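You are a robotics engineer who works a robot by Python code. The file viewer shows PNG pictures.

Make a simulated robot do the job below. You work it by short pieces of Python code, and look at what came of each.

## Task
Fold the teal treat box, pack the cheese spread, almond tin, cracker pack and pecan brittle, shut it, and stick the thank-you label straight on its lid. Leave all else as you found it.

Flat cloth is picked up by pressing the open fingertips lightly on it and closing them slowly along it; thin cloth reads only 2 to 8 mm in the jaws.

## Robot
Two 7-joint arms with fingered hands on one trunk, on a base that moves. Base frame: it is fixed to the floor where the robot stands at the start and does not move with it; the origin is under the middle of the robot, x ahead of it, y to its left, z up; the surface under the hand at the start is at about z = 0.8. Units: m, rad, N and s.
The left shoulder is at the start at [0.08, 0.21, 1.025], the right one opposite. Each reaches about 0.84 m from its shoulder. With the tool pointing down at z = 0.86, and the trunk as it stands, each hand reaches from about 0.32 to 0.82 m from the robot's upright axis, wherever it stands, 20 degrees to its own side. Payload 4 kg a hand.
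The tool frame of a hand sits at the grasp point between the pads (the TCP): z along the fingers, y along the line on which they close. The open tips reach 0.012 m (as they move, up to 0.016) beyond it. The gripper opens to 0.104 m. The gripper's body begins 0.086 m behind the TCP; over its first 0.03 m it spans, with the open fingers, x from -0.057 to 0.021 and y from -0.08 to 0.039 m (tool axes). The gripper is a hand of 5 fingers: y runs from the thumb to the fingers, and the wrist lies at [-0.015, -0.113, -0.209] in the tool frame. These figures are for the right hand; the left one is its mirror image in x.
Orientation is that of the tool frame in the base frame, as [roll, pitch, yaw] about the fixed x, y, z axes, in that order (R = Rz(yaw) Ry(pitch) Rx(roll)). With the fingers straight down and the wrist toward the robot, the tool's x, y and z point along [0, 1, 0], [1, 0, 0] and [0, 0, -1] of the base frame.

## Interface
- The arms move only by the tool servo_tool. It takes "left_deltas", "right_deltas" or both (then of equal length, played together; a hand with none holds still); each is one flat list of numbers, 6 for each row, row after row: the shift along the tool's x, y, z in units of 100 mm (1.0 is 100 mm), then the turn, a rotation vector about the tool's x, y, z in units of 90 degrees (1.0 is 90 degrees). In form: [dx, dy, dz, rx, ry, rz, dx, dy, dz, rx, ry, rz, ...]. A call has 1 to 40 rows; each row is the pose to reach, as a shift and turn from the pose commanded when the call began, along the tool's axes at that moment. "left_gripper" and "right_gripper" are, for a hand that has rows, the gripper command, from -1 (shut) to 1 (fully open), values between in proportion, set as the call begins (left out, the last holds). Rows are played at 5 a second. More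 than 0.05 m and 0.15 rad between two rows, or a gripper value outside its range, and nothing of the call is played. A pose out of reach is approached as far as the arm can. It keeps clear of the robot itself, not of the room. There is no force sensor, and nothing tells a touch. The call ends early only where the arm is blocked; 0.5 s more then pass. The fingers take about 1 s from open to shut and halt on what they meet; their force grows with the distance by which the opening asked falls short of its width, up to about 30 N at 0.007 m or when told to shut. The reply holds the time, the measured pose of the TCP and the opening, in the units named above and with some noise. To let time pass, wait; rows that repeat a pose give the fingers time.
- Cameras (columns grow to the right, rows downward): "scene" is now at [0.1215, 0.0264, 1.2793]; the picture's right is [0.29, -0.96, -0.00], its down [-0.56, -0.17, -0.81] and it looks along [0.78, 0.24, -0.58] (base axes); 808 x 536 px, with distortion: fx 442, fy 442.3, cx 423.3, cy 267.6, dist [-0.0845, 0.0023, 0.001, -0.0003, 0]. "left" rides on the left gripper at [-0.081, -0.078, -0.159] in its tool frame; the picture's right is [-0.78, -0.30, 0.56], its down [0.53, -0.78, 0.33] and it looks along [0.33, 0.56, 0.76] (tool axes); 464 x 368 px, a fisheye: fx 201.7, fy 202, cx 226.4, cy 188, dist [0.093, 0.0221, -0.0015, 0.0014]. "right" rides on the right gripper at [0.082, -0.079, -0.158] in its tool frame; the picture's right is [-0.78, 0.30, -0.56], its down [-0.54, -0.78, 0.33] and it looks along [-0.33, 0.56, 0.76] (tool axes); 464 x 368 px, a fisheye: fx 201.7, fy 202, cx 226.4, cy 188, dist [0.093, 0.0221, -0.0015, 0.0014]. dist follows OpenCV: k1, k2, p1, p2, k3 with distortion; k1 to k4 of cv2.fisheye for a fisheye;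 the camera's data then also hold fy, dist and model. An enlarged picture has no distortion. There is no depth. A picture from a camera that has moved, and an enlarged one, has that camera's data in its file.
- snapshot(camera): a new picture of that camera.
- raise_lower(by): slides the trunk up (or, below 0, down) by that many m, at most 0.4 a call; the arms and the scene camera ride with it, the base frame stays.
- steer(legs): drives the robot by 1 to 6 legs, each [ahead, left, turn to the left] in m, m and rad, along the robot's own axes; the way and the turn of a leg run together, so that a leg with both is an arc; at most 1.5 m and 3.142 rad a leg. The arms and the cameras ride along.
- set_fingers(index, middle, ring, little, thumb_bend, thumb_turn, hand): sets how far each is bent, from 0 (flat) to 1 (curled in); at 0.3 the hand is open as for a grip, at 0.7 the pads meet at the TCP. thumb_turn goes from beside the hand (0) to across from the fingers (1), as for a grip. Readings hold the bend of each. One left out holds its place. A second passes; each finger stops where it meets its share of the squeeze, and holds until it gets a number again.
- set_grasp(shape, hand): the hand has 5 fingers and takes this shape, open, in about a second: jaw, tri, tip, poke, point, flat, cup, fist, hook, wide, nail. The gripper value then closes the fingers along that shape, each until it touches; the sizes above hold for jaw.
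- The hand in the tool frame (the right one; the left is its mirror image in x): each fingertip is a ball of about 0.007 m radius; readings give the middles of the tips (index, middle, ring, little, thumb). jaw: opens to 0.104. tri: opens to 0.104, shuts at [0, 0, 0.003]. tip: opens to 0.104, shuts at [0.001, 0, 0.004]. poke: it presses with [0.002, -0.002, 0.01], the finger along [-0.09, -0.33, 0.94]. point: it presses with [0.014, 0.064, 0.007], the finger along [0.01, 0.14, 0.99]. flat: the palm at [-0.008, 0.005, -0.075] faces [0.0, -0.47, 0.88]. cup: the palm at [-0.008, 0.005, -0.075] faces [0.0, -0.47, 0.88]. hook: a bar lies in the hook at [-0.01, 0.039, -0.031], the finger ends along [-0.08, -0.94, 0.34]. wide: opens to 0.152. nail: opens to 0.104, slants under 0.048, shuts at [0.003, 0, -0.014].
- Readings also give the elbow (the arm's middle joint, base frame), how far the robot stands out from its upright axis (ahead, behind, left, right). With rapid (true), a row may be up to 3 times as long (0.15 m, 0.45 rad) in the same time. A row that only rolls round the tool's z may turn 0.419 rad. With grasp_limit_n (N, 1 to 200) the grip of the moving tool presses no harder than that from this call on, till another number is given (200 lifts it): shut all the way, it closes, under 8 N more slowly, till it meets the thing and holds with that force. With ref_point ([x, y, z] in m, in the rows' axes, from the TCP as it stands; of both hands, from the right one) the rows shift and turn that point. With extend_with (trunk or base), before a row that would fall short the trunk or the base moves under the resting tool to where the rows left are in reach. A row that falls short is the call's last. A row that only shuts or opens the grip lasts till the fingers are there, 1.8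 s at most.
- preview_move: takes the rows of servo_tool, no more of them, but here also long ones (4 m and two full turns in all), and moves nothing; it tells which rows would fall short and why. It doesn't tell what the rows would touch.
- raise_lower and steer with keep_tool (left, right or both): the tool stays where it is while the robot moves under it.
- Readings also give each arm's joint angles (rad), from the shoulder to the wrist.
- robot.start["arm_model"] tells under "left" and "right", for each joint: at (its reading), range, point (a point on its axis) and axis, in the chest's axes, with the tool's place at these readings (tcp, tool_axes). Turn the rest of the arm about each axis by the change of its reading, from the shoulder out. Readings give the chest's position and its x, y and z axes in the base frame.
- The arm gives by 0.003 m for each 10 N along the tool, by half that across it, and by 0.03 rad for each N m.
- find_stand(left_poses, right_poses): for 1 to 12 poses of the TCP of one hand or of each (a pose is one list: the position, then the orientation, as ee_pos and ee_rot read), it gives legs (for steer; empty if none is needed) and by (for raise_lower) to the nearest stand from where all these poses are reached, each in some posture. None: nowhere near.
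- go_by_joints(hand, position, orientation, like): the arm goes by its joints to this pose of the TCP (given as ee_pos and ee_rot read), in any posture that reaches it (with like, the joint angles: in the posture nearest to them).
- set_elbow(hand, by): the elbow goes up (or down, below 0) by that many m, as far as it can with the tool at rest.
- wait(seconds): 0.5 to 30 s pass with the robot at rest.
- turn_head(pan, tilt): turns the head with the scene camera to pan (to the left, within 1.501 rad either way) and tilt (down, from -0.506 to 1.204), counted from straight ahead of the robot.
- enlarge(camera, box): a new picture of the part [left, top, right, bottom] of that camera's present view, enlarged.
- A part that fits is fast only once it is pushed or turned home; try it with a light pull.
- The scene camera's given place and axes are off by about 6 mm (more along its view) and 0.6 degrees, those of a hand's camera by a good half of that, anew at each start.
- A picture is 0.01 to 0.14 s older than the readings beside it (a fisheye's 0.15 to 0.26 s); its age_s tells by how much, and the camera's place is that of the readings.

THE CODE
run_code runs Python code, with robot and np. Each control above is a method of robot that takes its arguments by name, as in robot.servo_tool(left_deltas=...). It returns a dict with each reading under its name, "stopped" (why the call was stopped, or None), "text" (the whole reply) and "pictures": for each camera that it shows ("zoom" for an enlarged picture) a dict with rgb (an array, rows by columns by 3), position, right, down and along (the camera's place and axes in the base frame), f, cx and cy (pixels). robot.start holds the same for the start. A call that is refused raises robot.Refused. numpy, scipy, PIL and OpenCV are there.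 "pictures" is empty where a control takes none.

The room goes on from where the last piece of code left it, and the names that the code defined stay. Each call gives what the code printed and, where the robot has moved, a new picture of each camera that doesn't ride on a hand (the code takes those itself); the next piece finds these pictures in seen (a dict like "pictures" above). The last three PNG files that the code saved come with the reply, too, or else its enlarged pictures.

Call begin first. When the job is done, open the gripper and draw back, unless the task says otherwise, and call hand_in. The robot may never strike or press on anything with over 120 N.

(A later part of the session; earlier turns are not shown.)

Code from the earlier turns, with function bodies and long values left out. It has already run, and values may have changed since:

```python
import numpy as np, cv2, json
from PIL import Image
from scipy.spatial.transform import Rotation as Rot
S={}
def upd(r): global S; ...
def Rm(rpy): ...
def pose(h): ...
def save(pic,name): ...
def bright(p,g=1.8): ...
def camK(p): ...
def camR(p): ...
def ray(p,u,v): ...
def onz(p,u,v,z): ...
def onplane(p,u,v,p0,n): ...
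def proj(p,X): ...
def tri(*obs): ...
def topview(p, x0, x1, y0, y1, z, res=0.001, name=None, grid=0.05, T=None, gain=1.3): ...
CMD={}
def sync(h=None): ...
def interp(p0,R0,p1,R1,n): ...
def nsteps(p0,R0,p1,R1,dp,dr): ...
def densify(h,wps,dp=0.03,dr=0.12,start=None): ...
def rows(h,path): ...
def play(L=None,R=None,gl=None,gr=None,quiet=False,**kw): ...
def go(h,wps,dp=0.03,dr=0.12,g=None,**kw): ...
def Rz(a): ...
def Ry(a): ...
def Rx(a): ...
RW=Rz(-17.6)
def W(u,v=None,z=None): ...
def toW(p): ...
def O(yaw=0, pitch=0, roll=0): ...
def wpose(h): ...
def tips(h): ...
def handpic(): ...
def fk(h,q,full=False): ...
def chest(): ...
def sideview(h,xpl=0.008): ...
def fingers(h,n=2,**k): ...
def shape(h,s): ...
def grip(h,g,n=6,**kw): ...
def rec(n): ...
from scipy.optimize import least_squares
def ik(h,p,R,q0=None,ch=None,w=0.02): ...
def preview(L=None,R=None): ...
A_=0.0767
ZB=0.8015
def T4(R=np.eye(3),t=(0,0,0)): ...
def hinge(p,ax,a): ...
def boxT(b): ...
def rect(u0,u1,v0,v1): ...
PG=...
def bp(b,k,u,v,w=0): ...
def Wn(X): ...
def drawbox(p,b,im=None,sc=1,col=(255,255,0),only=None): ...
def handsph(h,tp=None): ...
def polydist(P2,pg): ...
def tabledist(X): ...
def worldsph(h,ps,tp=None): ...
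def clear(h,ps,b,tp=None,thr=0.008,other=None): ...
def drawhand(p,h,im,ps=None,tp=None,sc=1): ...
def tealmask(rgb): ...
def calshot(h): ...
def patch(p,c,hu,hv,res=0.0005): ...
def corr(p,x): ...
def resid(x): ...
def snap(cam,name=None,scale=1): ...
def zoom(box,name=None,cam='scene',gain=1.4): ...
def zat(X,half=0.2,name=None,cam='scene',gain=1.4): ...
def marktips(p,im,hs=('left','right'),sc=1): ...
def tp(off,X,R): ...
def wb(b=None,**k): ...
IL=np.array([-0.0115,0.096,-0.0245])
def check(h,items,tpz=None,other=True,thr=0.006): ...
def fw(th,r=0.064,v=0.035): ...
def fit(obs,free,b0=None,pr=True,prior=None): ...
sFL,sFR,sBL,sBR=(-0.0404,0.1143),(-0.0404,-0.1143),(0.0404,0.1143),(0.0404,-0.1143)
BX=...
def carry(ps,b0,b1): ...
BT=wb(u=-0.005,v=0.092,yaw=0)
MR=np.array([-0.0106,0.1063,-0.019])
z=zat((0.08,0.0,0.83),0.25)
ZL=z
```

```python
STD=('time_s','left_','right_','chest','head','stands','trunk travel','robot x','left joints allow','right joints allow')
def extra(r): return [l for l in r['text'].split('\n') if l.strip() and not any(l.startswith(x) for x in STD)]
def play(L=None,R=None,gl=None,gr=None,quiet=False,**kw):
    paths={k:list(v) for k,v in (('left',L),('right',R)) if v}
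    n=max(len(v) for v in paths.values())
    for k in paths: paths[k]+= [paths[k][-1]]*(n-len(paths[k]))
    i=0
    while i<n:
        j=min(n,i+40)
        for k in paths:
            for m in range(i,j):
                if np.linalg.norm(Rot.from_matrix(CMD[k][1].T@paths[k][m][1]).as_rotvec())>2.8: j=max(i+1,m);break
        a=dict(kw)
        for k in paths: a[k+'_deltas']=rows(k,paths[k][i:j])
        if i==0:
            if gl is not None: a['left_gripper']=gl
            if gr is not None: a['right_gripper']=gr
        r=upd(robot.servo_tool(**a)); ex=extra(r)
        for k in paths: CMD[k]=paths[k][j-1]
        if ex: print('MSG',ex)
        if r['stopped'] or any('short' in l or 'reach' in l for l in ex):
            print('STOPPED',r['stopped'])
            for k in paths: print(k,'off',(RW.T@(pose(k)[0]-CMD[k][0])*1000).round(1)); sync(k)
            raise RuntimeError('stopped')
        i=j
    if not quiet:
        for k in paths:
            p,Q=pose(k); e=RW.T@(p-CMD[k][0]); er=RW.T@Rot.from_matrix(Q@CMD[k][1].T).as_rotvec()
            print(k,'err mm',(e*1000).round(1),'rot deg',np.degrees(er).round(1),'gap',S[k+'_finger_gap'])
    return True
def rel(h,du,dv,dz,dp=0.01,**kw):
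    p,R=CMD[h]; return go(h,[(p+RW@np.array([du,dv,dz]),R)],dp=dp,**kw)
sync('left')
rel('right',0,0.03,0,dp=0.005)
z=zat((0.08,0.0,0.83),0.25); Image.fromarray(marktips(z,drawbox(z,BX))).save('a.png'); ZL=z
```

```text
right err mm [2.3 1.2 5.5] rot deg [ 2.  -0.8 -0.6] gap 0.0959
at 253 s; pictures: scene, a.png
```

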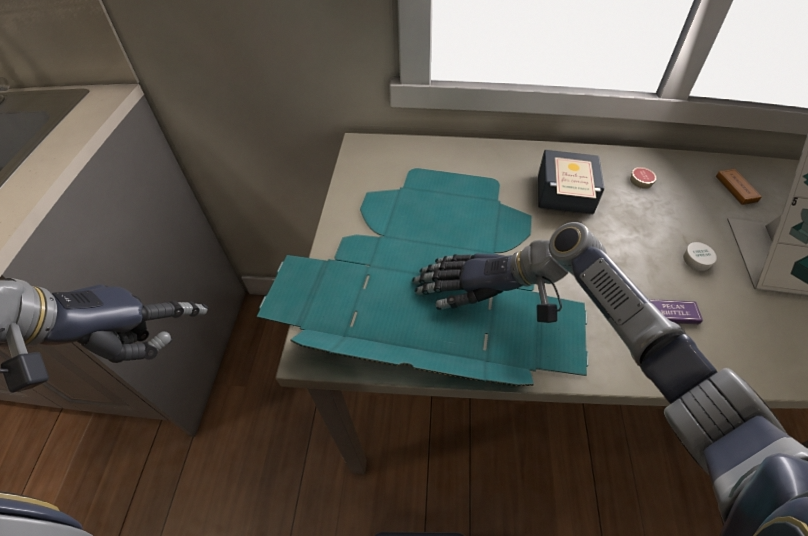

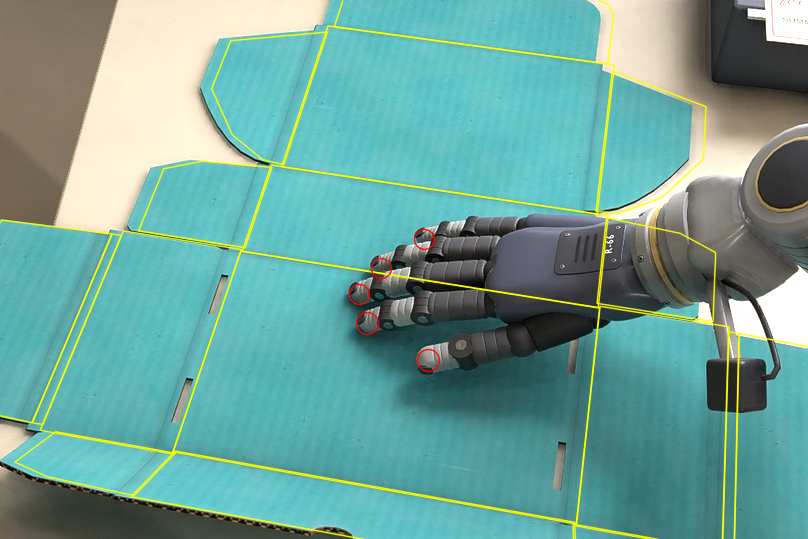

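```python
rel('right',0,0,0.07,dp=0.02); upd(robot.wait(seconds=0.5)); sync()
shape('right','jaw'); upd(robot.wait(seconds=1))
def findslots(p,b,thr=0.7,which=(sFL,sFR,sBL,sBR),hu=0.035,hv=0.02):
    out=[]; T=boxT(b)['base']; res=0.0005
    for s in which:
        us=np.arange(hu,-hu-1e-9,-res); vs=np.arange(hv,-hv-1e-9,-res); V,U=np.meshgrid(vs,us)
        X=np.stack([U.ravel()+s[0],V.ravel()+s[1],np.full(U.size,0.0015)],1)@T[:3,:3].T+T[:3,3]
        uv=proj(p,Wn(X)).astype(np.float32).reshape(U.shape+(2,)); f=cv2.remap(p['rgb'],uv[...,0],uv[...,1],cv2.INTER_CUBIC).astype(np.float32)
        red=f[...,0]-0.3*f[...,1]; tpl=np.zeros((81,25),np.float32); tpl[10:71,8:17]=1; tpl=cv2.GaussianBlur(tpl,(0,0),2)
        m=cv2.matchTemplate(red,tpl,cv2.TM_CCOEFF_NORMED); _,mx,_,loc=cv2.minMaxLoc(m)
        if mx>thr: out.append((p,'base',s,uv[loc[1]+40,loc[0]+12]))
    return out
def look(b=None,X=None,half=0.25,name='a.png',track=False):
    global ZL,BX
    b=b or BX; X=X if X is not None else (b['u']+0.0,b['v'],0.84)
    ZL=zat(X,half)
    if track:
        o=findslots(ZL,b); print(len(o),'slots')
        if len(o)>=2: b=fit(o,['u','v','yaw'],b); BX=b
    Image.fromarray(marktips(ZL,drawbox(ZL,b))).save(name); return ZL
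look(track=True)
def B(u,v,z,b=None):
    b=b or BX; q=Rz(b['yaw'])@np.array([u,v,0.]); return np.array([b['u']+q[0],b['v']+q[1],z])
def OB(yaw,pitch=0,roll=0): return O(yaw+BX['yaw'],pitch,roll)
go('right',[(W(B(0.018,0.015,0.86)),OB(88)),(W(B(0.018,0.015,0.82)),OB(88))]); rel('right',0,0,-0.016,dp=0.004); print(tips('right'),S['right_bend'])
def fw(th,r=0.060,v=0.025): 
    return tp(IL,bp(wb(F=th),'F',-A_-r,v,-0.012),OB(-15,np.interp(th,[30,90,130],[-15,-3,12])))
R0=fw(30)[1]
app=[tp(IL,(-0.15,0.12,0.93),O(-30,0)),tp(IL,B(-0.17,0.035,0.84),R0),fw(25)]
path=densify('left',app+[fw(t) for t in range(30,131,10)])
t=preview(L=path); print(t)
check('left',[(i,a,BX) for i,a in enumerate(app)]+[(th,fw(th),wb(F=max(th,0))) for th in (45,60,90,120,135)])
print(clear('right',CMD['right'],wb(F=135)))
```

```text
right err mm [ 0.8  0.2 -2.3] rot deg [ 0.1 -0.1 -0.2] gap 0.0959
4 slots
{'u': 0.018, 'v': 0.0144, 'yaw': -9.2418} res [-0. -0.  0. -1. -0. -0.  0.  1.]
right err mm [-0.2  3.5  1.6] rot deg [-0.1  0.1  0.2] gap 0.0987
right err mm [-0.1  1.6  9.1] rot deg [ 1.1 -0.4  0.1] gap 0.0982
[[ 0.0434  0.0867  0.8109]
 [ 0.0602  0.084   0.811 ]
 [ 0.0758  0.0806  0.8145]
 [ 0.0912  0.0764  0.8341]
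 [ 0.0265 -0.0306  0.8096]] [0.3, 0.3, 0.3, 0.29, 0.34, 0.97]
every row is in reach
left fingertips at the last pose, as now bent (base frame): [[0.859, 0.24, 0.855], [0.804, 0.319, 0.908], [0.812, 0.331, 0.915], [0.822, 0.339, 0.918], [0.81, 0.27, 0.879]]
0 ik 0.000 [ 0.  -0.4  0.2  2.5  0.5 -1.5 -0.6] elb [-0.57  0.21  0.96] {}
1 ik 0.000 [ 0.1 -0.8 -0.1  2.1  0.6 -0.6 -0.9] elb [-0.66  0.19  1.02] {}
2 ik 0.000 [ 0.2 -0.6 -0.2  1.9  0.6 -0.6 -0.9] elb [-0.62  0.17  0.99] {}
45 ik 0.000 [ 0.3 -0.6 -0.3  2.   0.4 -0.7 -0.8] elb [-0.61  0.16  0.99] {'i-F': 3}
60 ik 0.000 [ 0.4 -0.5 -0.4  2.1  0.3 -0.9 -0.6] elb [-0.6   0.16  0.98] {'i-F': 3}
90 ik 0.000 [ 0.4 -0.3 -0.6  2.1  0.1 -1.2 -0.4] elb [-0.54  0.17  0.95] {'i-F': 3}
120 ik 0.000 [ 0.6  0.1 -0.9  2.   0.1 -1.5 -0.1] elb [-0.43  0.24  0.93] {'i-F': 3}
135 ik 0.000 [ 0.7  0.3 -1.1  1.9  0.2 -1.6  0.1] elb [-0.39  0.28  0.94] {'i-F': 3}
{'m-base': -8, 't-base': -9, 'i-base': -8, 'r-base': -6, 'm-table': -6, 't-table': -6, 'i-table': -6, 'r-table': -3}
at 260 s; pictures: scene, a.png
```

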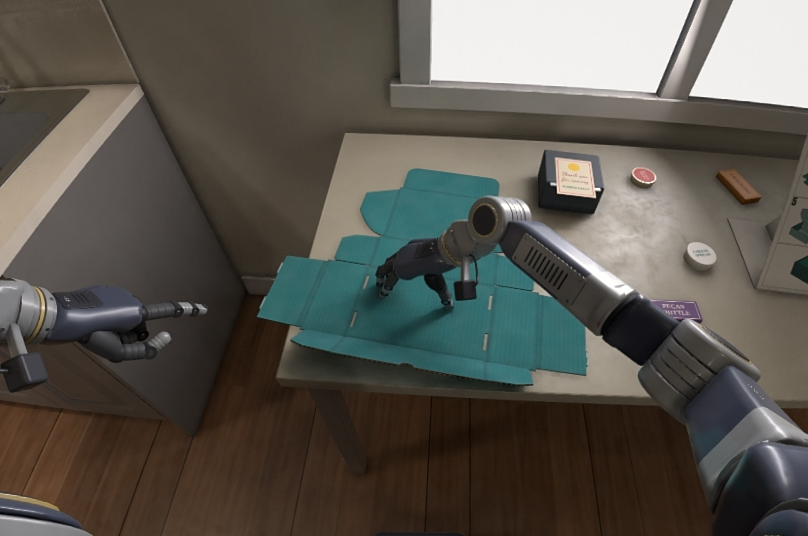

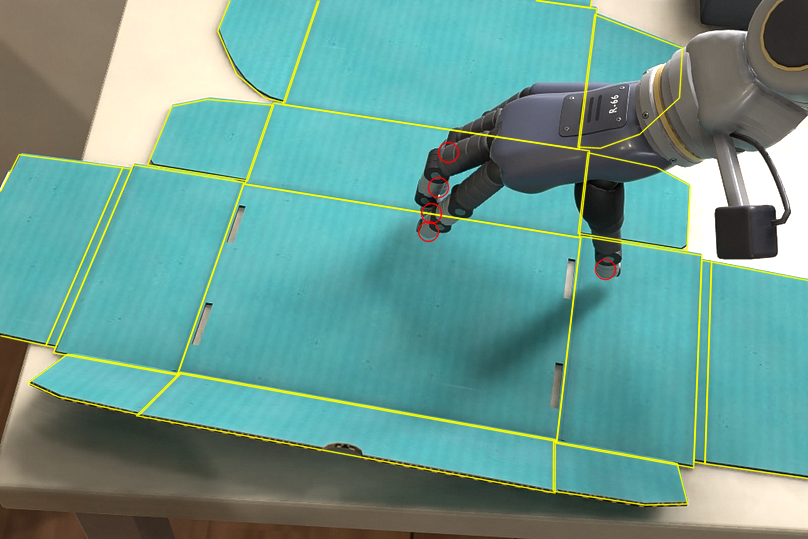

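```python
go('left',app)
go('left',[fw(t) for t in range(30,126,5)],dp=0.01)
print(S['left_fingertips'][0],tips('left')[0])
look(wb(F=125),name='a.png'); Za=ZL
go('left',[fw(t) for t in range(120,59,-10)],dp=0.02); upd(robot.wait(seconds=1))
look(wb(F=90),name='b.png',track=True)
```

```text
left err mm [-2.1 -1.5 -1.4] rot deg [ 0.  -0.2 -0.1] gap 0.047
left err mm [-5.6 -1.4  2. ] rot deg [-0.2  0.  -0.5] gap 0.0509
[-0.0102, 0.1005, -0.0294] [-0.0302  0.0443  0.8637]
left err mm [-2.7  0.1 -1. ] rot deg [-0.3  0.  -0.4] gap 0.0477
2 slots
{'u': 0.021, 'v': 0.014, 'yaw': -9.0003} res [-0. -0.  0.  0.]
at 275 s; pictures: scene, a.png, b.png
```

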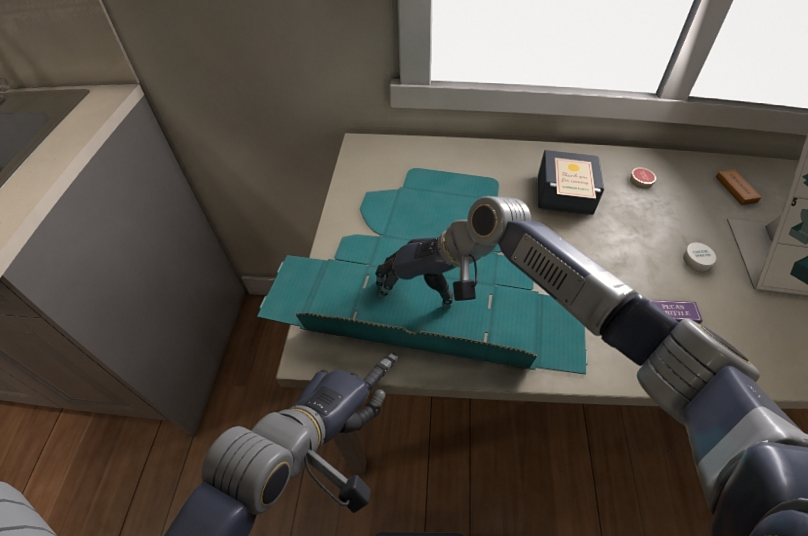

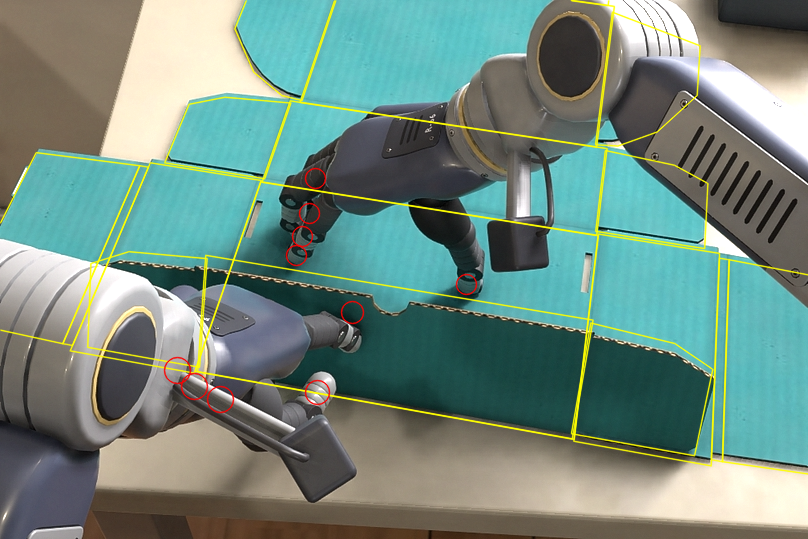

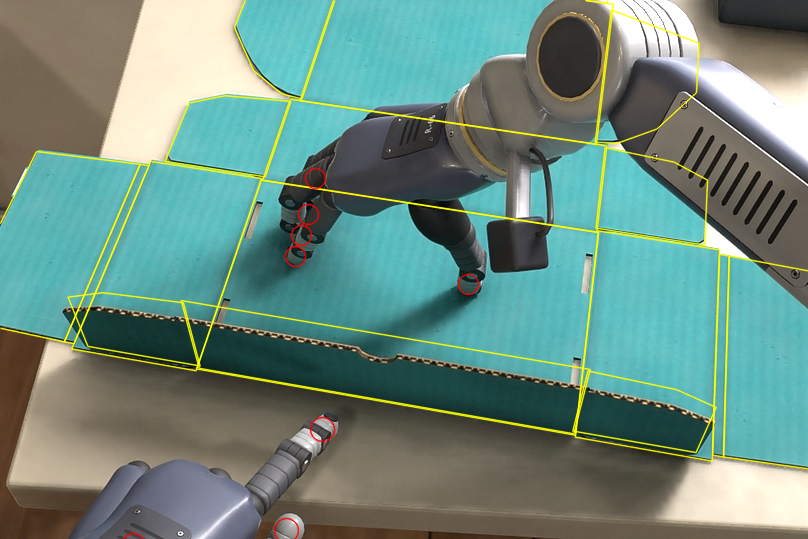

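```python
nL,nR=(-0.155,0.0105,0),(-0.155,-0.0105,0)
fit([(Za,'F',nL,(373,297)),(Za,'F',nR,(414,304))],['F'],wb(F=115))
BX=fit([(ZL,'F',nL,(358,349)),(ZL,'F',nR,(397,355))],['F'],wb(F=85))
print(tips('right'),S['right_bend'])
```

```text
{'F': 110.0647} res [-1.  0. -6. -1.]
{'F': 82.6736} res [ 1. -0. -1.  0.]
[[ 0.0461  0.0882  0.8103]
 [ 0.0631  0.0855  0.8105]
 [ 0.0785  0.0819  0.8139]
 [ 0.0938  0.0775  0.8335]
 [ 0.0281 -0.0262  0.8095]] [0.3, 0.3, 0.3, 0.29, 0.38, 0.97]
at 275 s; pictures: none, as the robot has not moved
```

```python
go('left',[fw(t) for t in list(range(70,126,5))+[128,131]],dp=0.01)
look(wb(F=116),name='a.png'); Za=ZL
go('left',[fw(t) for t in range(120,59,-10)],dp=0.02); upd(robot.wait(seconds=1))
look(wb(F=88),name='b.png',track=True)
```

```text
left err mm [-2.1 -0.8  0.9] rot deg [-0.3 -0.6 -0.7] gap 0.0472
left err mm [-3.6  0.9 -0.7] rot deg [-0.2  0.1 -0.4] gap 0.0472
2 slots
{'u': 0.0211, 'v': 0.014, 'yaw': -9.0175} res [-1. -0.  1.  0.]
at 286 s; pictures: scene, a.png, b.png
```

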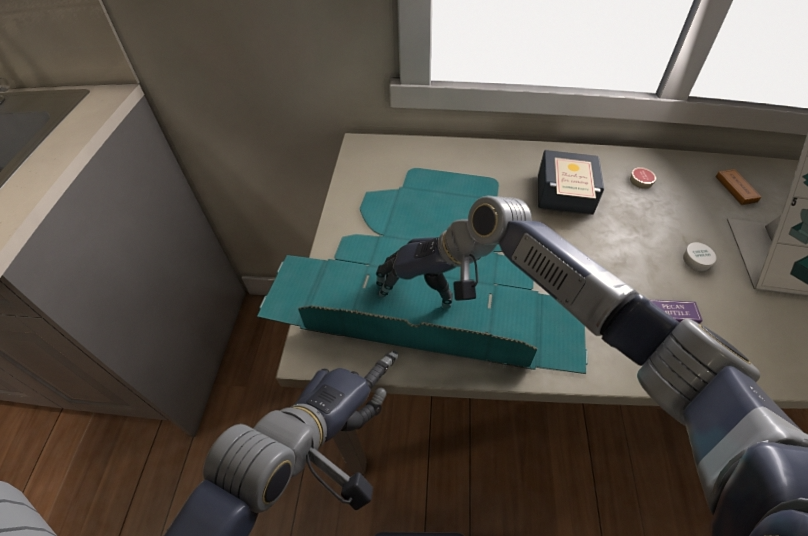

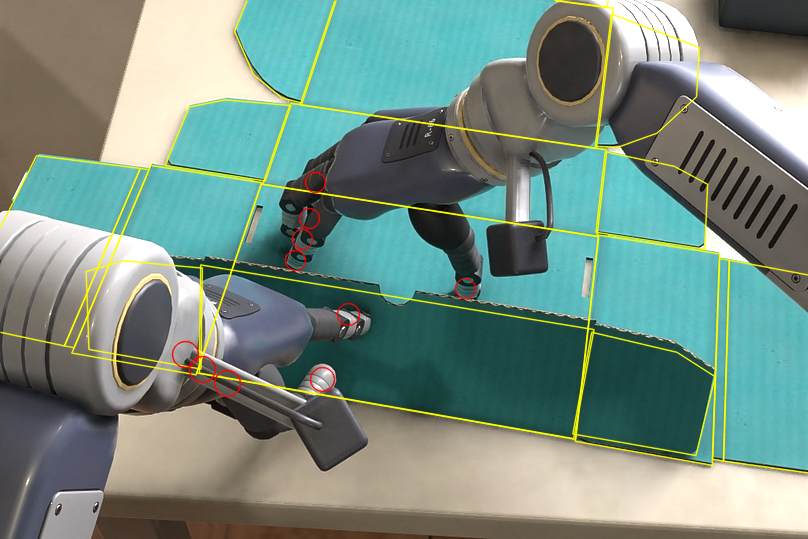

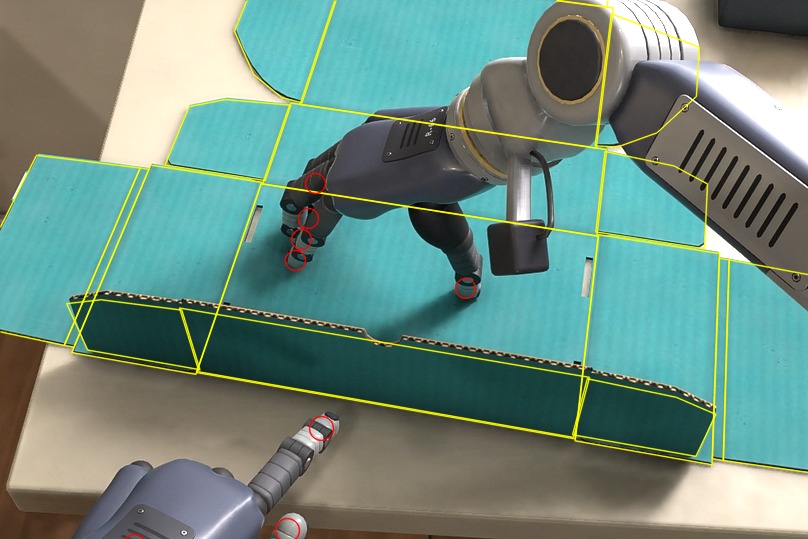

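```python
BX=fit([(ZL,'F',nL,(364,331)),(ZL,'F',nR,(403,338))],['F'],wb(F=90))
go('left',[tp(IL,(-0.17,0.12,0.92),O(-30,0)),tp(IL,(-0.08,0.40,1.0),O(-35,15))])
rel('right',0,0,0.012,dp=0.004); rel('right',0,0,0.11,dp=0.03); upd(robot.wait(seconds=0.5)); sync()
X=bp(BX,'F',-A_-0.042,-0.03)
go('right',[(W(X+[0,0,0.09]),OB(0,0))],g=0.0); print(S['right_joint angles'])
go('right',[(W(X),OB(0,0))],dp=0.015)
look()
```

```text
{'F': 92.694} res [-0.  0. -3. -1.]
left err mm [ 1.3 -3.3 -0.9] rot deg [ 0.1  0.1 -0.3] gap 0.0471
right err mm [-0.8  0.7  0.4] rot deg [ 0.1 -0.  -0. ] gap 0.1002
right err mm [-1.3  1.1  0.9] rot deg [-0.   0.   0.1] gap 0.1002
right err mm [1.4 1.6 0.6] rot deg [-0.  -0.2 -0.1] gap 0.0518
[0.244, 0.822, -1.276, 1.836, 0.182, -1.845, 1.281]
right err mm [2.1 1.1 1.1] rot deg [-0.1 -0.2  0.1] gap 0.0518
at 301 s; pictures: scene, a.png
```

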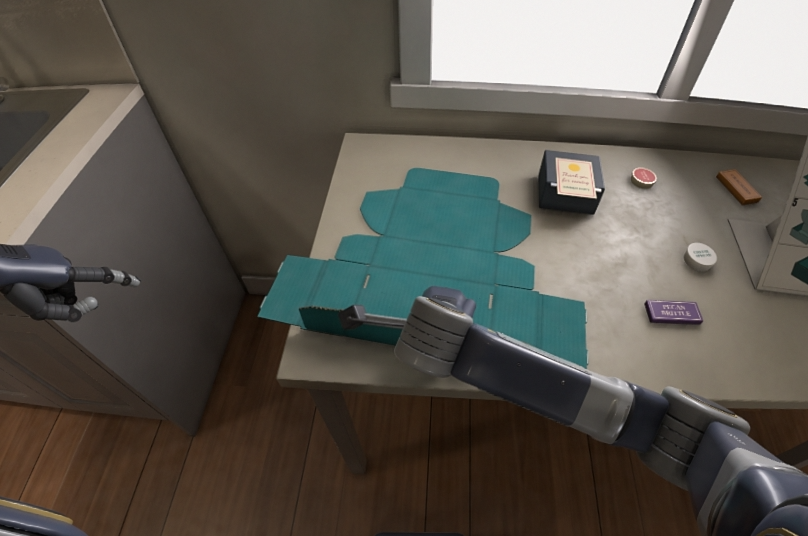

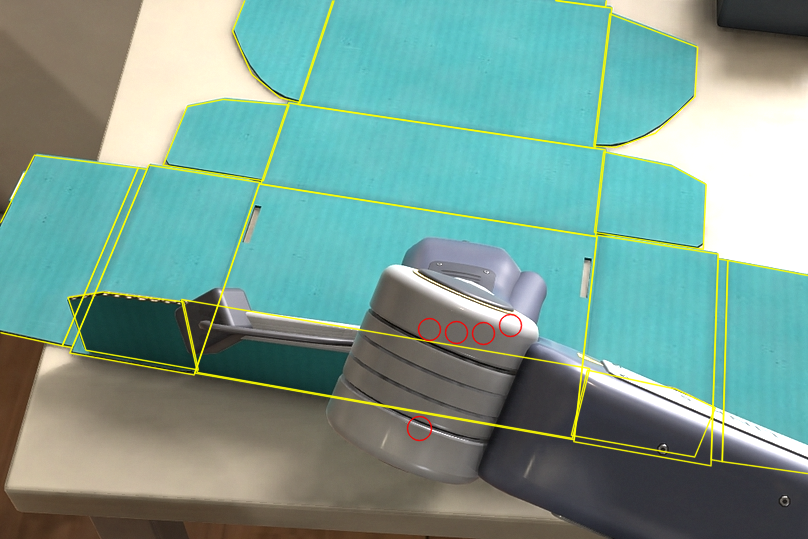

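```python
grip('right',-1,n=8,grasp_limit_n=20); print(S['right_finger_gap'],S['right_fingertips'])
snap('right','b.png',2)
BT=wb(u=0.005,v=0.092,yaw=2)
go('right',[carry(CMD['right'],BX,BT)],dp=0.006,dr=0.02)
look(BT,X=(0.1,0.1,0.82),half=0.35,track=True)
```

```text
0.0 [[0.0022, 0.0048, 0.0043], [-0.0107, 0.0055, 0.0028], [-0.028, 0.003, 0.0001], [-0.0429, 0.0014, -0.0128], [-0.0002, -0.0076, 0.0026]]
right err mm [ 1.1 -2.  -0.3] rot deg [ 0.  -0.1  0. ] gap 0.0
0 slots
at 307 s; pictures: scene, b.png, a.png
```

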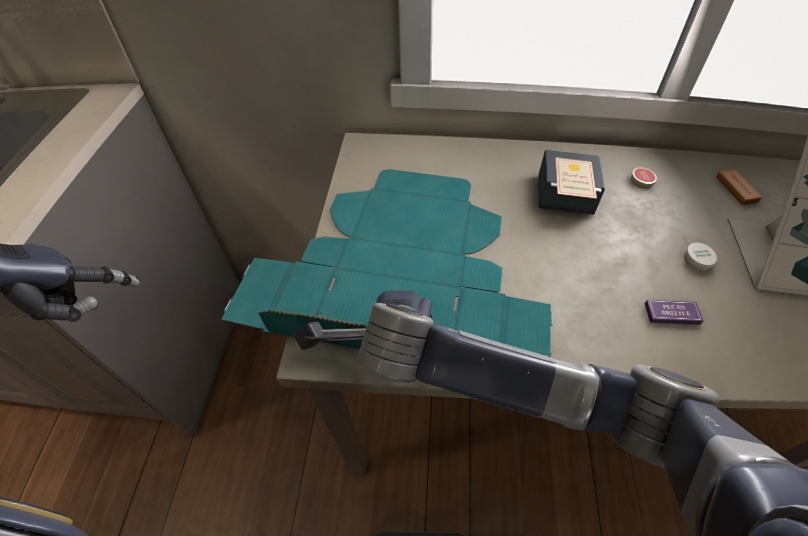

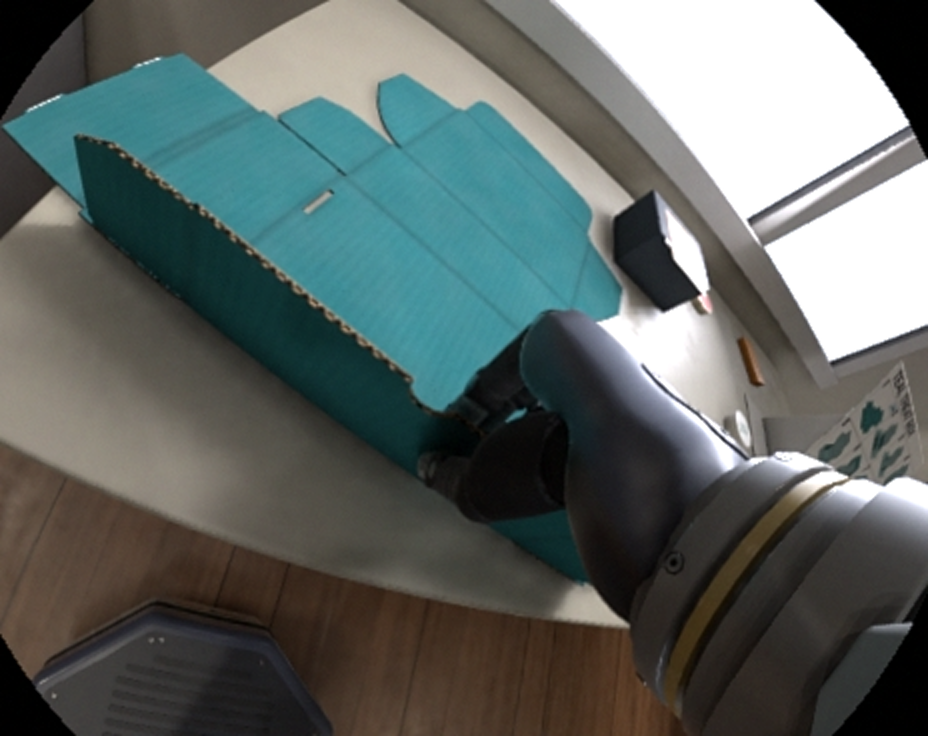

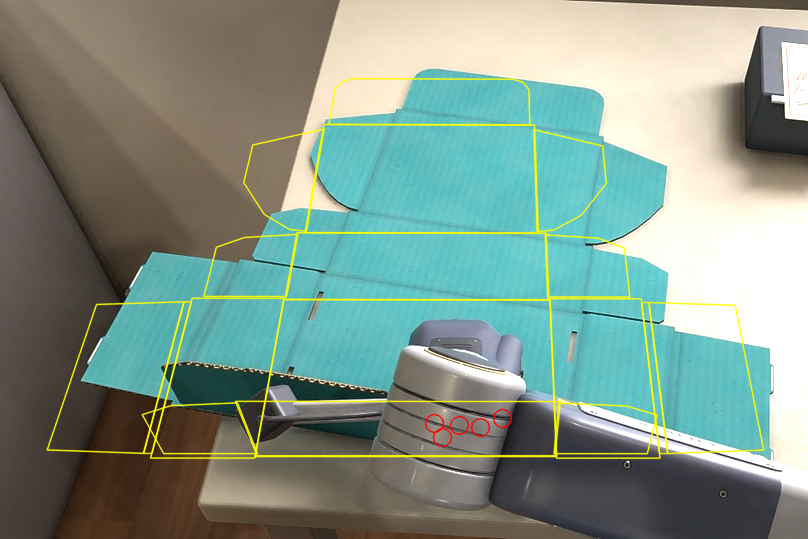

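```python
BX=fit([(ZL,'base',sBL,(316,305)),(ZL,'base',sBR,(573,347)),(ZL,'bL',(0.071,0.283),(152,253)),(ZL,'bL',(-0.071,0.283),(81,382)),(ZL,'bR',(0.071,-0.283),(770,348))],['u','v','yaw'],BX)
def rotabout(b,piv,dy):
    c=np.array([b['u'],b['v'],0]); piv=np.array([piv[0],piv[1],0]); c2=piv+Rz(dy)@(c-piv); return wb(b,u=c2[0],v=c2[1],yaw=b['yaw']+dy)
piv=wpose('right')[0]; BT=rotabout(BX,piv,2.5-BX['yaw']); print(BT['u'],BT['v'])
R0=O(-40,25)
w0=[tp(IL,B(0.10,0.265,0.88),R0),tp(IL,B(0.10,0.265,0.797),R0)]
w1=[tp(IL,B(0.079,0.265,0.797,rotabout(BX,piv,d)),R0) for d in np.linspace(0,2.5-BX['yaw'],5)]
print(preview(L=densify('left',w0+w1)))
check('left',[(0,w0[1],BX),(1,w1[-1],BT)])
```

```text
{'u': 0.0137, 'v': 0.0756, 'yaw': -8.6998} res [ 0.  1. -0. -1. -1. -1. -1. -0.  2. -0.]
0.008653342620823817 0.09100753016951027
left hand would fall short: row 4, 5, 6, 7, 8, 9, 10, 11, 12, 13, 14, 15, 16, 17 (row 4: joint 1, 2 at its end (1 is at the shoulder); short by 0.027 m and 0.017 rad; another posture of the arm reaches the last pose; with extend_with the robot looks for a place from which the rows are in reach)
left fingertips at the last pose, as now bent (base frame): [[1.053, 0.511, 0.799], [1.027, 0.59, 0.872], [1.039, 0.597, 0.878], [1.051, 0.602, 0.882], [1.016, 0.546, 0.834]]
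0 ik 0.199 [-1.8 -1.1  1.5  1.4  1.3 -1.  -0.7] elb [-0.39  0.49  1.1 ] {}
1 ik 0.110 [-1.8 -1.1  1.5  1.3  1.3 -1.1 -0.7] elb [-0.39  0.49  1.1 ] {'i-bL': -1}
at 307 s; pictures: scene
```

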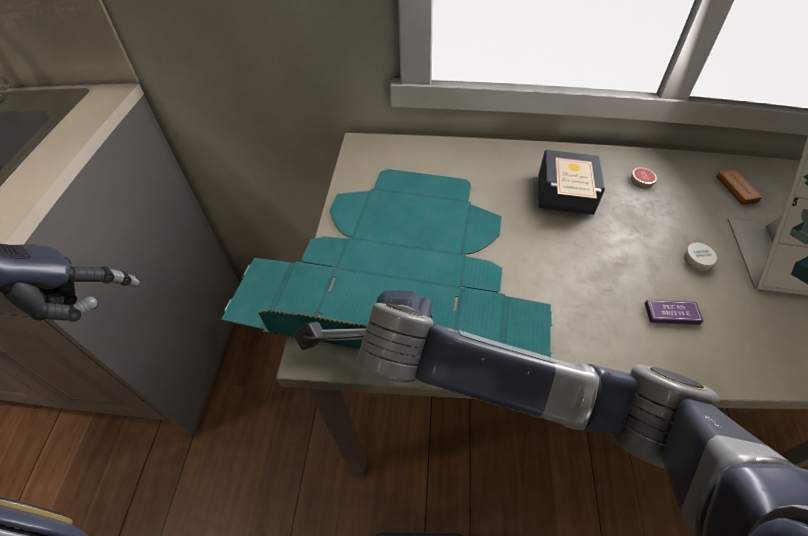

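```python
print(S['left_joint angles'],toW(S['left_elbow']))
r=upd(robot.steer(legs=[[-0.01,0.11,-0.02]],keep_tool='right')); print(extra(r),S['robot x, y, heading'],toW(list(S['robot x, y, heading'][:2])+[0])); upd(robot.wait(seconds=0.5)); sync()
def rpy(R): return [float(a) for a in Rot.from_matrix(R).as_euler('xyz')]
QN=[0.9,1.2,-0.7,1.4,1.0,-1.0,0]
def gj(h,ps,like=None):
    if like is None:
        like,e,_=ik(h,ps[0],ps[1],QN); print('like',like.round(2),round(e,4))
    r=upd(robot.go_by_joints(hand=h,position=[float(a) for a in ps[0]],orientation=rpy(ps[1]),like=[float(a) for a in like])); upd(robot.wait(seconds=0.5)); sync(h); print(extra(r),S[h+'_joint angles'],(pose(h)[0]-ps[0]).round(4))
gj('left',tp(IL,(0.03,0.40,0.98),R0))
print(preview(L=densify('left',w0+w1)))
check('left',[(0,w0[1],BX),(1,w1[-1],BT)])
```

```text
[-1.597, -1.117, 2.077, 1.649, 1.367, -1.772, -0.688] [-0.4518  0.4815  1.0858]
[] [0.4085, 0.4577, -0.309] [-0.5227  0.1161  0.    ]
like [ 0.99  1.24 -1.1   1.39  1.22 -1.75 -0.44] 0.0
Traceback (most recent call last):
  File "code35", line 10, in <module>
    gj('left',tp(IL,(0.03,0.40,0.98),R0))
    ~~^^^^^^^^^^^^^^^^^^^^^^^^^^^^^^^^^^^
  File "code35", line 9, in gj
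    r=upd(robot.go_by_joints(hand=h,position=[float(a) for a in ps[0]],orientation=rpy(ps[1]),like=[float(a) for a in like])); upd(robot.wait(seconds=0.5)); sync(h); print(extra(r),S[h+'_joint angles'],(pose(h)[0]-ps[0]).round(4))
          ~~~~~~~~~~~~~~~~~~^^^^^^^^^^^^^^^^^^^^^^^^^^^^^^^^^^^^^^^^^^^^^^^^^^^^^^^^^^^^^^^^^^^^^^^^^^^^^^^^^^^^^^^^^^^^^^^^
Refused: it found no way there; nothing moved
at 311 s; pictures: scene
```

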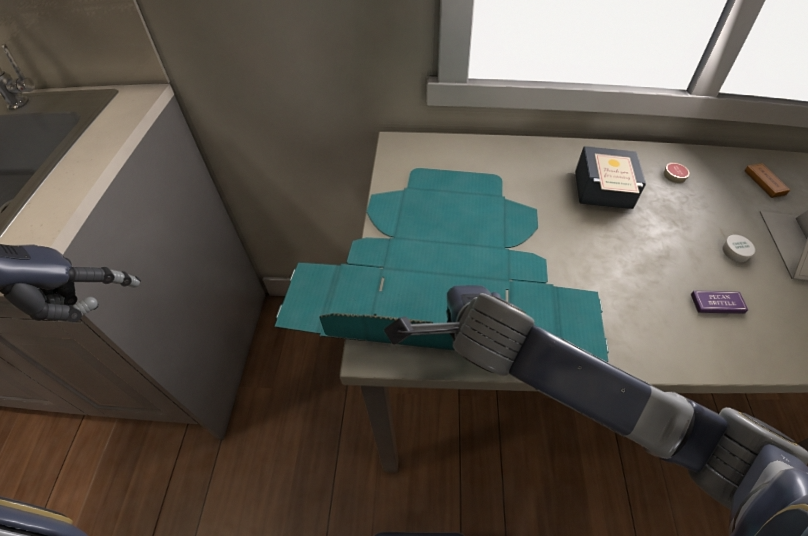

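```python
def fkw(h,q):
    c,Rc=chest(); p,Q=fk(h,q); return c+Rc@p,Rc@Q
q0=np.array(S['left_joint angles']); print(q0,wpose('left')[0])
qs=[q0,np.array([-1.2,-0.3,1.6,1.95,0.5,-1.7,-0.3]),np.array([0.2,0.0,0.2,1.95,0.4,-1.5,-0.2]),np.array([1.2,0.4,-0.8,1.85,0.7,-1.6,-0.2]),np.array([1.1,1.1,-1.0,1.5,1.2,-1.7,-0.4])]
for a,b in zip(qs[:-1],qs[1:]):
    for s in (0.33,0.66,1): 
        p,Q=fkw('left',a+(b-a)*s); print(toW(p).round(2),(RW.T@Q[:,2]).round(2))
```

```text
[-1.597 -1.115  2.077  1.648  1.365 -1.77  -0.689] [-0.1537  0.5646  1.0012]
[-0.19  0.54  0.91] [-0.35  0.09 -0.93]
[-0.21  0.5   0.85] [-0.4   0.02 -0.92]
[-0.2   0.44  0.83] [-0.36 -0.06 -0.93]
[-0.2   0.39  0.81] [-0.34 -0.18 -0.92]
[-0.17  0.36  0.82] [-0.24 -0.27 -0.93]
[-0.11  0.36  0.85] [-0.09 -0.28 -0.96]
[-0.08  0.36  0.89] [-0.02 -0.31 -0.95]
[-0.07  0.38  0.91] [-0.01 -0.27 -0.96]
[-0.08  0.42  0.91] [-0.08 -0.2  -0.98]
[-0.07  0.43  0.93] [-0.14 -0.1  -0.99]
[-0.05  0.45  0.96] [-0.19  0.   -0.98]
[-0.04  0.47  0.99] [-0.23  0.11 -0.97]
at 311 s; pictures: none, as the robot has not moved
```

```python
qs=[q0,np.array([-1.2,-0.35,1.65,2.1,0.5,-1.1,-0.3]),np.array([0.2,0.0,0.3,2.1,0.3,-0.9,-0.2]),np.array([1.2,0.4,-0.7,2.0,0.6,-1.2,-0.2]),np.array([1.1,1.1,-1.0,1.5,1.2,-1.7,-0.4])]
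ok=True
for a,b in zip(qs[:-1],qs[1:]):
    for s in (0.33,0.66,1): 
        p,Q=fkw('left',a+(b-a)*s); print(toW(p).round(2),end=' '); ok&=p[2]>0.92
print(ok)
if ok:
    for q in qs[1:]: gj('left',fkw('left',q),q)
    print(preview(L=densify('left',w0+w1)))
```

```text
[-0.14  0.55  0.93] [-0.12  0.52  0.91] [-0.07  0.49  0.95] [-0.08  0.47  0.92] [-0.06  0.46  0.93] [-0.03  0.47  0.98] [-0.01  0.46  1.01] [0.   0.47 1.03] [-0.01  0.48  1.02] [-0.01  0.46  1.  ] [-0.02  0.45  0.98] [-0.04  0.47  0.99] False
at 311 s; pictures: none, as the robot has not moved
```

```python
for q in qs[1:]: gj('left',fkw('left',q),q)
print(preview(L=densify('left',w0+w1)))
look(X=(0.1,0.1,0.82),half=0.35,track=True)
```

```text
[] [-1.185, -0.372, 1.632, 2.103, 0.51, -1.094, -0.283] [-0.0005 -0.0003  0.0002]
[] [-0.077, -0.002, 0.586, 2.11, 0.314, -0.913, -0.211] [-0.0011 -0.      0.0001]
[] [1.159, 0.38, -0.642, 2.012, 0.592, -1.218, -0.22] [-0.0005  0.0001 -0.0001]
[] [1.119, 1.115, -1.025, 1.51, 1.223, -1.688, -0.391] [ 0.0004  0.0013 -0.0018]
every row is in reach
left fingertips at the last pose, as now bent (base frame): [[1.053, 0.507, 0.8], [1.028, 0.586, 0.872], [1.04, 0.593, 0.879], [1.051, 0.598, 0.882], [1.016, 0.543, 0.835]]
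1 slots
at 324 s; pictures: scene, a.png
```

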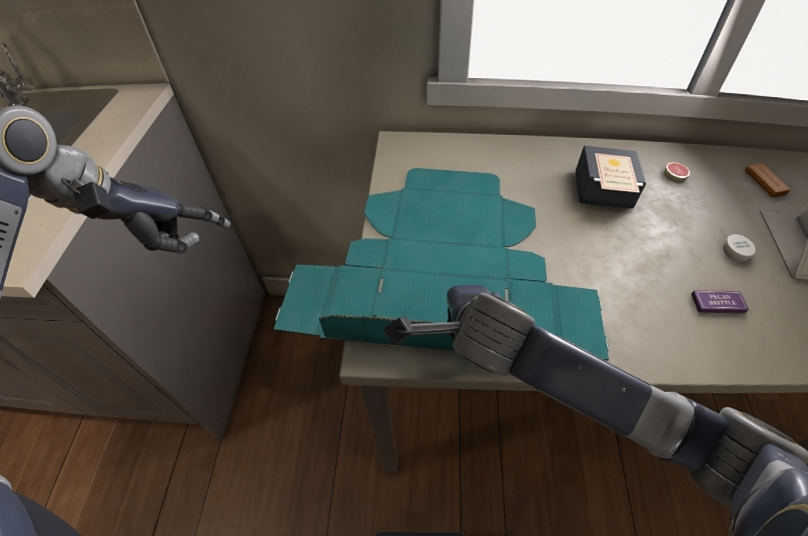

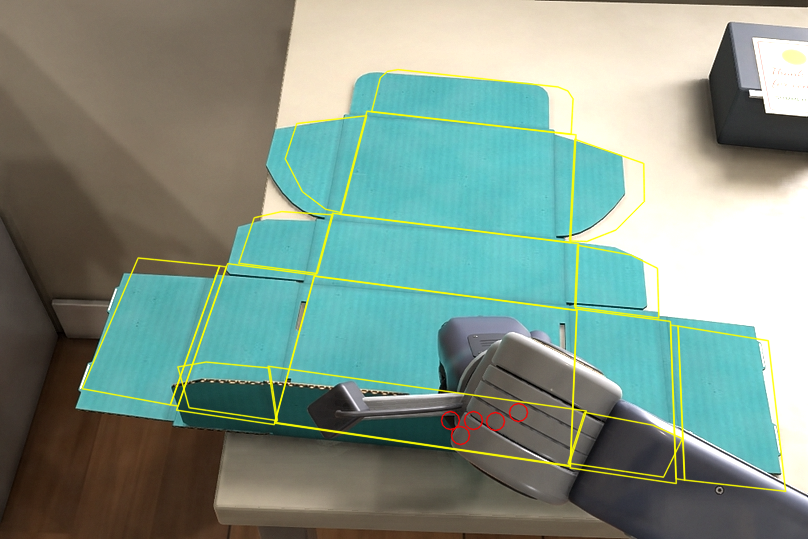

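```python
p,R=CMD['right']; go('right',[(p,Rz(10)@R)],dr=0.03); upd(robot.wait(seconds=2))
look(wb(u=0.009,v=0.091,yaw=2),X=(0.1,0.1,0.82),half=0.35,track=True)
```

```text
right err mm [ 1.2  1.3 -0.3] rot deg [ 0.1 -0.3  0.1] gap 0.0
1 slots
at 328 s; pictures: scene, a.png
```

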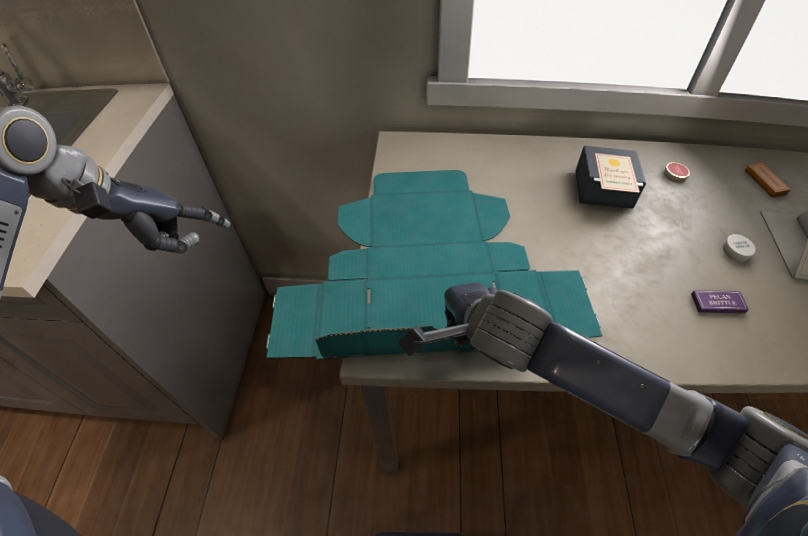

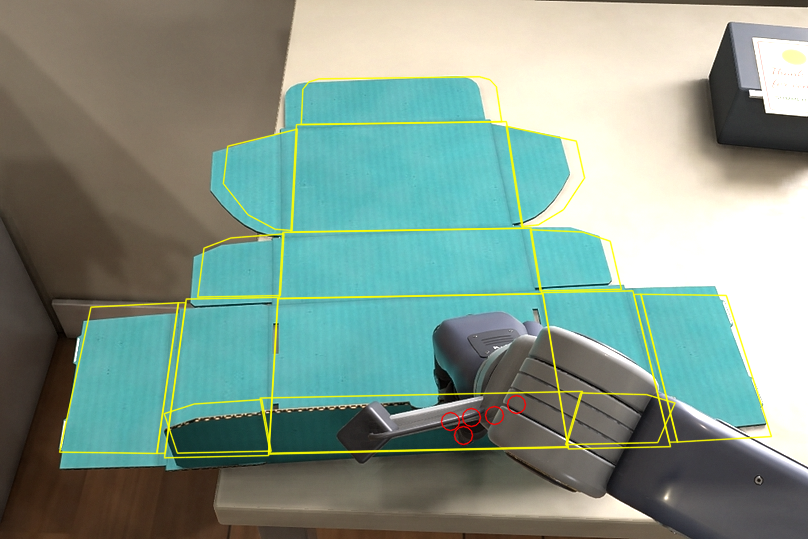

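```python
BX=fit([(ZL,'bL',(0.071,0.283),(83,321)),(ZL,'bL',(-0.071,0.283),(60,468)),(ZL,'bR',(0.071,-0.283),(715,286)),(ZL,'lid',(0.304,-0.11),(492,121))],['u','v','yaw'],BX)
print('table',[toW(onz(ZL,u,v,0.8)) for u,v in [(296,0),(280,133),(217,493),(430,505),(808,10)]])
PT_L=np.array([[-0.0115,0.096,-0.0245],[0.0103,-0.0075,-0.0573],[0.0235,-0.0103,-0.0632],[0.0353,-0.0084,-0.0666],[-0.0117,0.0374,-0.0333]]); PT_R=PT_L*[-1,1,1]
BT=wb(u=0.015,v=0.115,yaw=52)
def bw(th,b=None,r=0.062,v=0.075):
    b=b or BX
    return tp(IL,bp(wb(b,B=th),'B',A_+r,v,-0.011),O(b['yaw']+np.interp(th,[0,30,70,120],[-120,-128,-140,-145]),np.interp(th,[0,30,70,120],[-50,-42,-22,0])))
def check(h,items,tpz=None,other=True,thr=0.006,dz=0,du=0,q0=None):
    o='right' if h=='left' else 'left'; oth=worldsph(o,CMD[o]) if other is True else other; q=q0; c,Rc=chest(); ch=(c+RW@np.array([du,0,dz]),Rc)
    for lab,ps,b in items:
        q,e,pts=ik(h,ps[0],ps[1],q,ch); print(lab,'ik %.3f'%e,q.round(1),'elb',toW(pts[3]).round(2),clear(h,ps,b,tpz,thr,oth))
for dz,du in [(-0.15,0.0),(-0.2,0.05)]:
    check('left',[(th,bw(th,BT),wb(BT,B=max(th,0))) for th in (-8,0,20,45,70,95,120)],PT_L,None,dz=dz,du=du)
```

```text
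{'u': 0.0069, 'v': 0.092, 'yaw': 4.5789} res [-0. -1. -1.  1.  3. -0. -0. -1.]
table [array([0.5299, 0.2271, 0.8   ]), array([0.2985, 0.2276, 0.8   ]), array([-0.1041,  0.2435,  0.8   ]), array([-0.1123,  0.08  ,  0.8   ]), array([ 0.5199, -0.3824,  0.8   ])]
-8 ik 0.000 [ 0.7  0.7 -0.5  0.6  1.9 -1.5 -1.9] elb [-0.31  0.44  0.83] {}
0 ik 0.000 [ 0.6  0.7 -0.4  0.6  1.8 -1.5 -1.9] elb [-0.31  0.43  0.83] {'i-B': 2, 'i-lid': 2, 'i-wL': 2}
20 ik 0.000 [ 0.6  0.7 -0.4  0.7  1.7 -1.6 -1.8] elb [-0.29  0.45  0.84] {'i-B': 2, 'i-lid': 5}
45 ik 0.000 [ 0.6  0.8 -0.5  0.8  1.6 -1.7 -1.6] elb [-0.28  0.46  0.86] {'i-B': 3}
70 ik 0.000 [ 0.6  1.  -0.6  0.9  1.6 -1.7 -1.5] elb [-0.25  0.48  0.89] {'i-B': 2}
95 ik 0.000 [ 0.6  1.  -0.8  1.   1.5 -1.7 -1.3] elb [-0.25  0.49  0.91] {'i-B': 2}
120 ik 0.000 [ 0.6  1.1 -0.9  1.2  1.5 -1.7 -1.2] elb [-0.24  0.49  0.93] {'i-B': 2}
-8 ik 0.000 [ 0.9  0.5 -0.7  1.1  1.8 -1.5 -1.7] elb [-0.32  0.44  0.76] {}
0 ik 0.000 [ 0.9  0.5 -0.6  1.1  1.8 -1.6 -1.6] elb [-0.32  0.43  0.75] {'i-B': 2, 'i-lid': 2, 'i-wL': 2}
20 ik 0.000 [ 0.8  0.6 -0.6  1.1  1.7 -1.6 -1.5] elb [-0.3   0.45  0.77] {'i-B': 2, 'i-lid': 5}
45 ik 0.000 [ 0.8  0.8 -0.6  1.1  1.7 -1.7 -1.4] elb [-0.27  0.48  0.8 ] {'i-B': 3}
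70 ik 0.000 [ 0.8  0.9 -0.7  1.2  1.6 -1.8 -1.3] elb [-0.24  0.5   0.83] {'i-B': 2}
95 ik 0.000 [ 0.8  1.  -0.8  1.3  1.6 -1.8 -1.1] elb [-0.22  0.51  0.86] {'i-B': 2}
120 ik 0.000 [ 0.7  1.1 -0.9  1.4  1.6 -1.8 -1. ] elb [-0.2   0.52  0.88] {'i-B': 2}
at 328 s; pictures: none, as the robot has not moved
```

```python
ps=carry(CMD['right'],BX,BT); print(preview(R=[ps]))
go('right',[ps],dp=0.006,dr=0.025); upd(robot.wait(seconds=1.5))
look(BT,X=(0.05,0.15,0.82),half=0.38,track=True)
JAW_R=np.array([[0.006,0.058,0.003],[-0.011,0.059,0.004],[-0.028,0.06,0],[-0.043,0.057,-0.019],[0,-0.06,0.002]]); JAW_L=JAW_R*[-1,1,1]
def mind(h,ps,b,tpz,keys):
    X,r,nm=worldsph(h,ps,tpz); T=boxT(b); m=1
    for k in keys:
        q=(X-T[k][:3,3])@T[k][:3,:3]; m=min(m,(np.hypot(polydist(q[:,:2],PG[k]),q[:,2])-r-0.0015).min())
    return m
res=[]
for yaw in (30,45,60,75,90):
  for roll in (0,-15,-30):
    for u in (-0.03,-0.02,-0.01,0,0.01):
      for v in (-0.05,-0.02,0.01):
        ps=(W(B(u,v,0.813,BT)),O(BT['yaw']+yaw,0,roll)); b=wb(BT,B=121)
        res.append((round(mind('right',ps,b,JAW_R,['B','lid','flap','wR','eBR','F','eFR']),3),yaw,roll,u,v))
for u in (-0.03,-0.02,-0.01,0,0.01): print(sorted([x for x in res if x[3]==u],reverse=True)[:4])
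```

```text
every row is in reach
right fingertips at the last pose, as now bent (base frame): [[0.875, 0.236, 0.84], [0.885, 0.224, 0.841], [0.894, 0.209, 0.843], [0.904, 0.198, 0.857], [0.869, 0.223, 0.841]]
right err mm [1.4 1.5 0.2] rot deg [-0.1  0.3  0. ] gap 0.0
1 slots
[(np.float64(-0.003), 75, -15, -0.03, -0.05), (np.float64(-0.008), 75, -15, -0.03, -0.02), (np.float64(-0.008), 30, -30, -0.03, 0.01), (np.float64(-0.008), 30, -30, -0.03, -0.02)]
[(np.float64(-0.006), 75, -15, -0.02, -0.05), (np.float64(-0.008), 60, -15, -0.02, 0.01), (np.float64(-0.008), 60, -15, -0.02, -0.02), (np.float64(-0.008), 60, -15, -0.02, -0.05)]
[(np.float64(-0.002), 90, -30, -0.01, 0.01), (np.float64(-0.002), 90, -30, -0.01, -0.02), (np.float64(-0.002), 90, -30, -0.01, -0.05), (np.float64(-0.003), 75, -30, -0.01, 0.01)]
[(np.float64(0.001), 90, -30, 0, -0.05), (np.float64(-0.0), 90, -30, 0, -0.02), (np.float64(-0.004), 75, -30, 0, 0.01), (np.float64(-0.004), 75, -30, 0, -0.02)]
[(np.float64(-0.008), 90, -30, 0.01, -0.05), (np.float64(-0.009), 90, -30, 0.01, -0.02), (np.float64(-0.012), 75, -30, 0.01, 0.01), (np.float64(-0.012), 75, -30, 0.01, -0.02)]
at 336 s; pictures: scene, a.png
```

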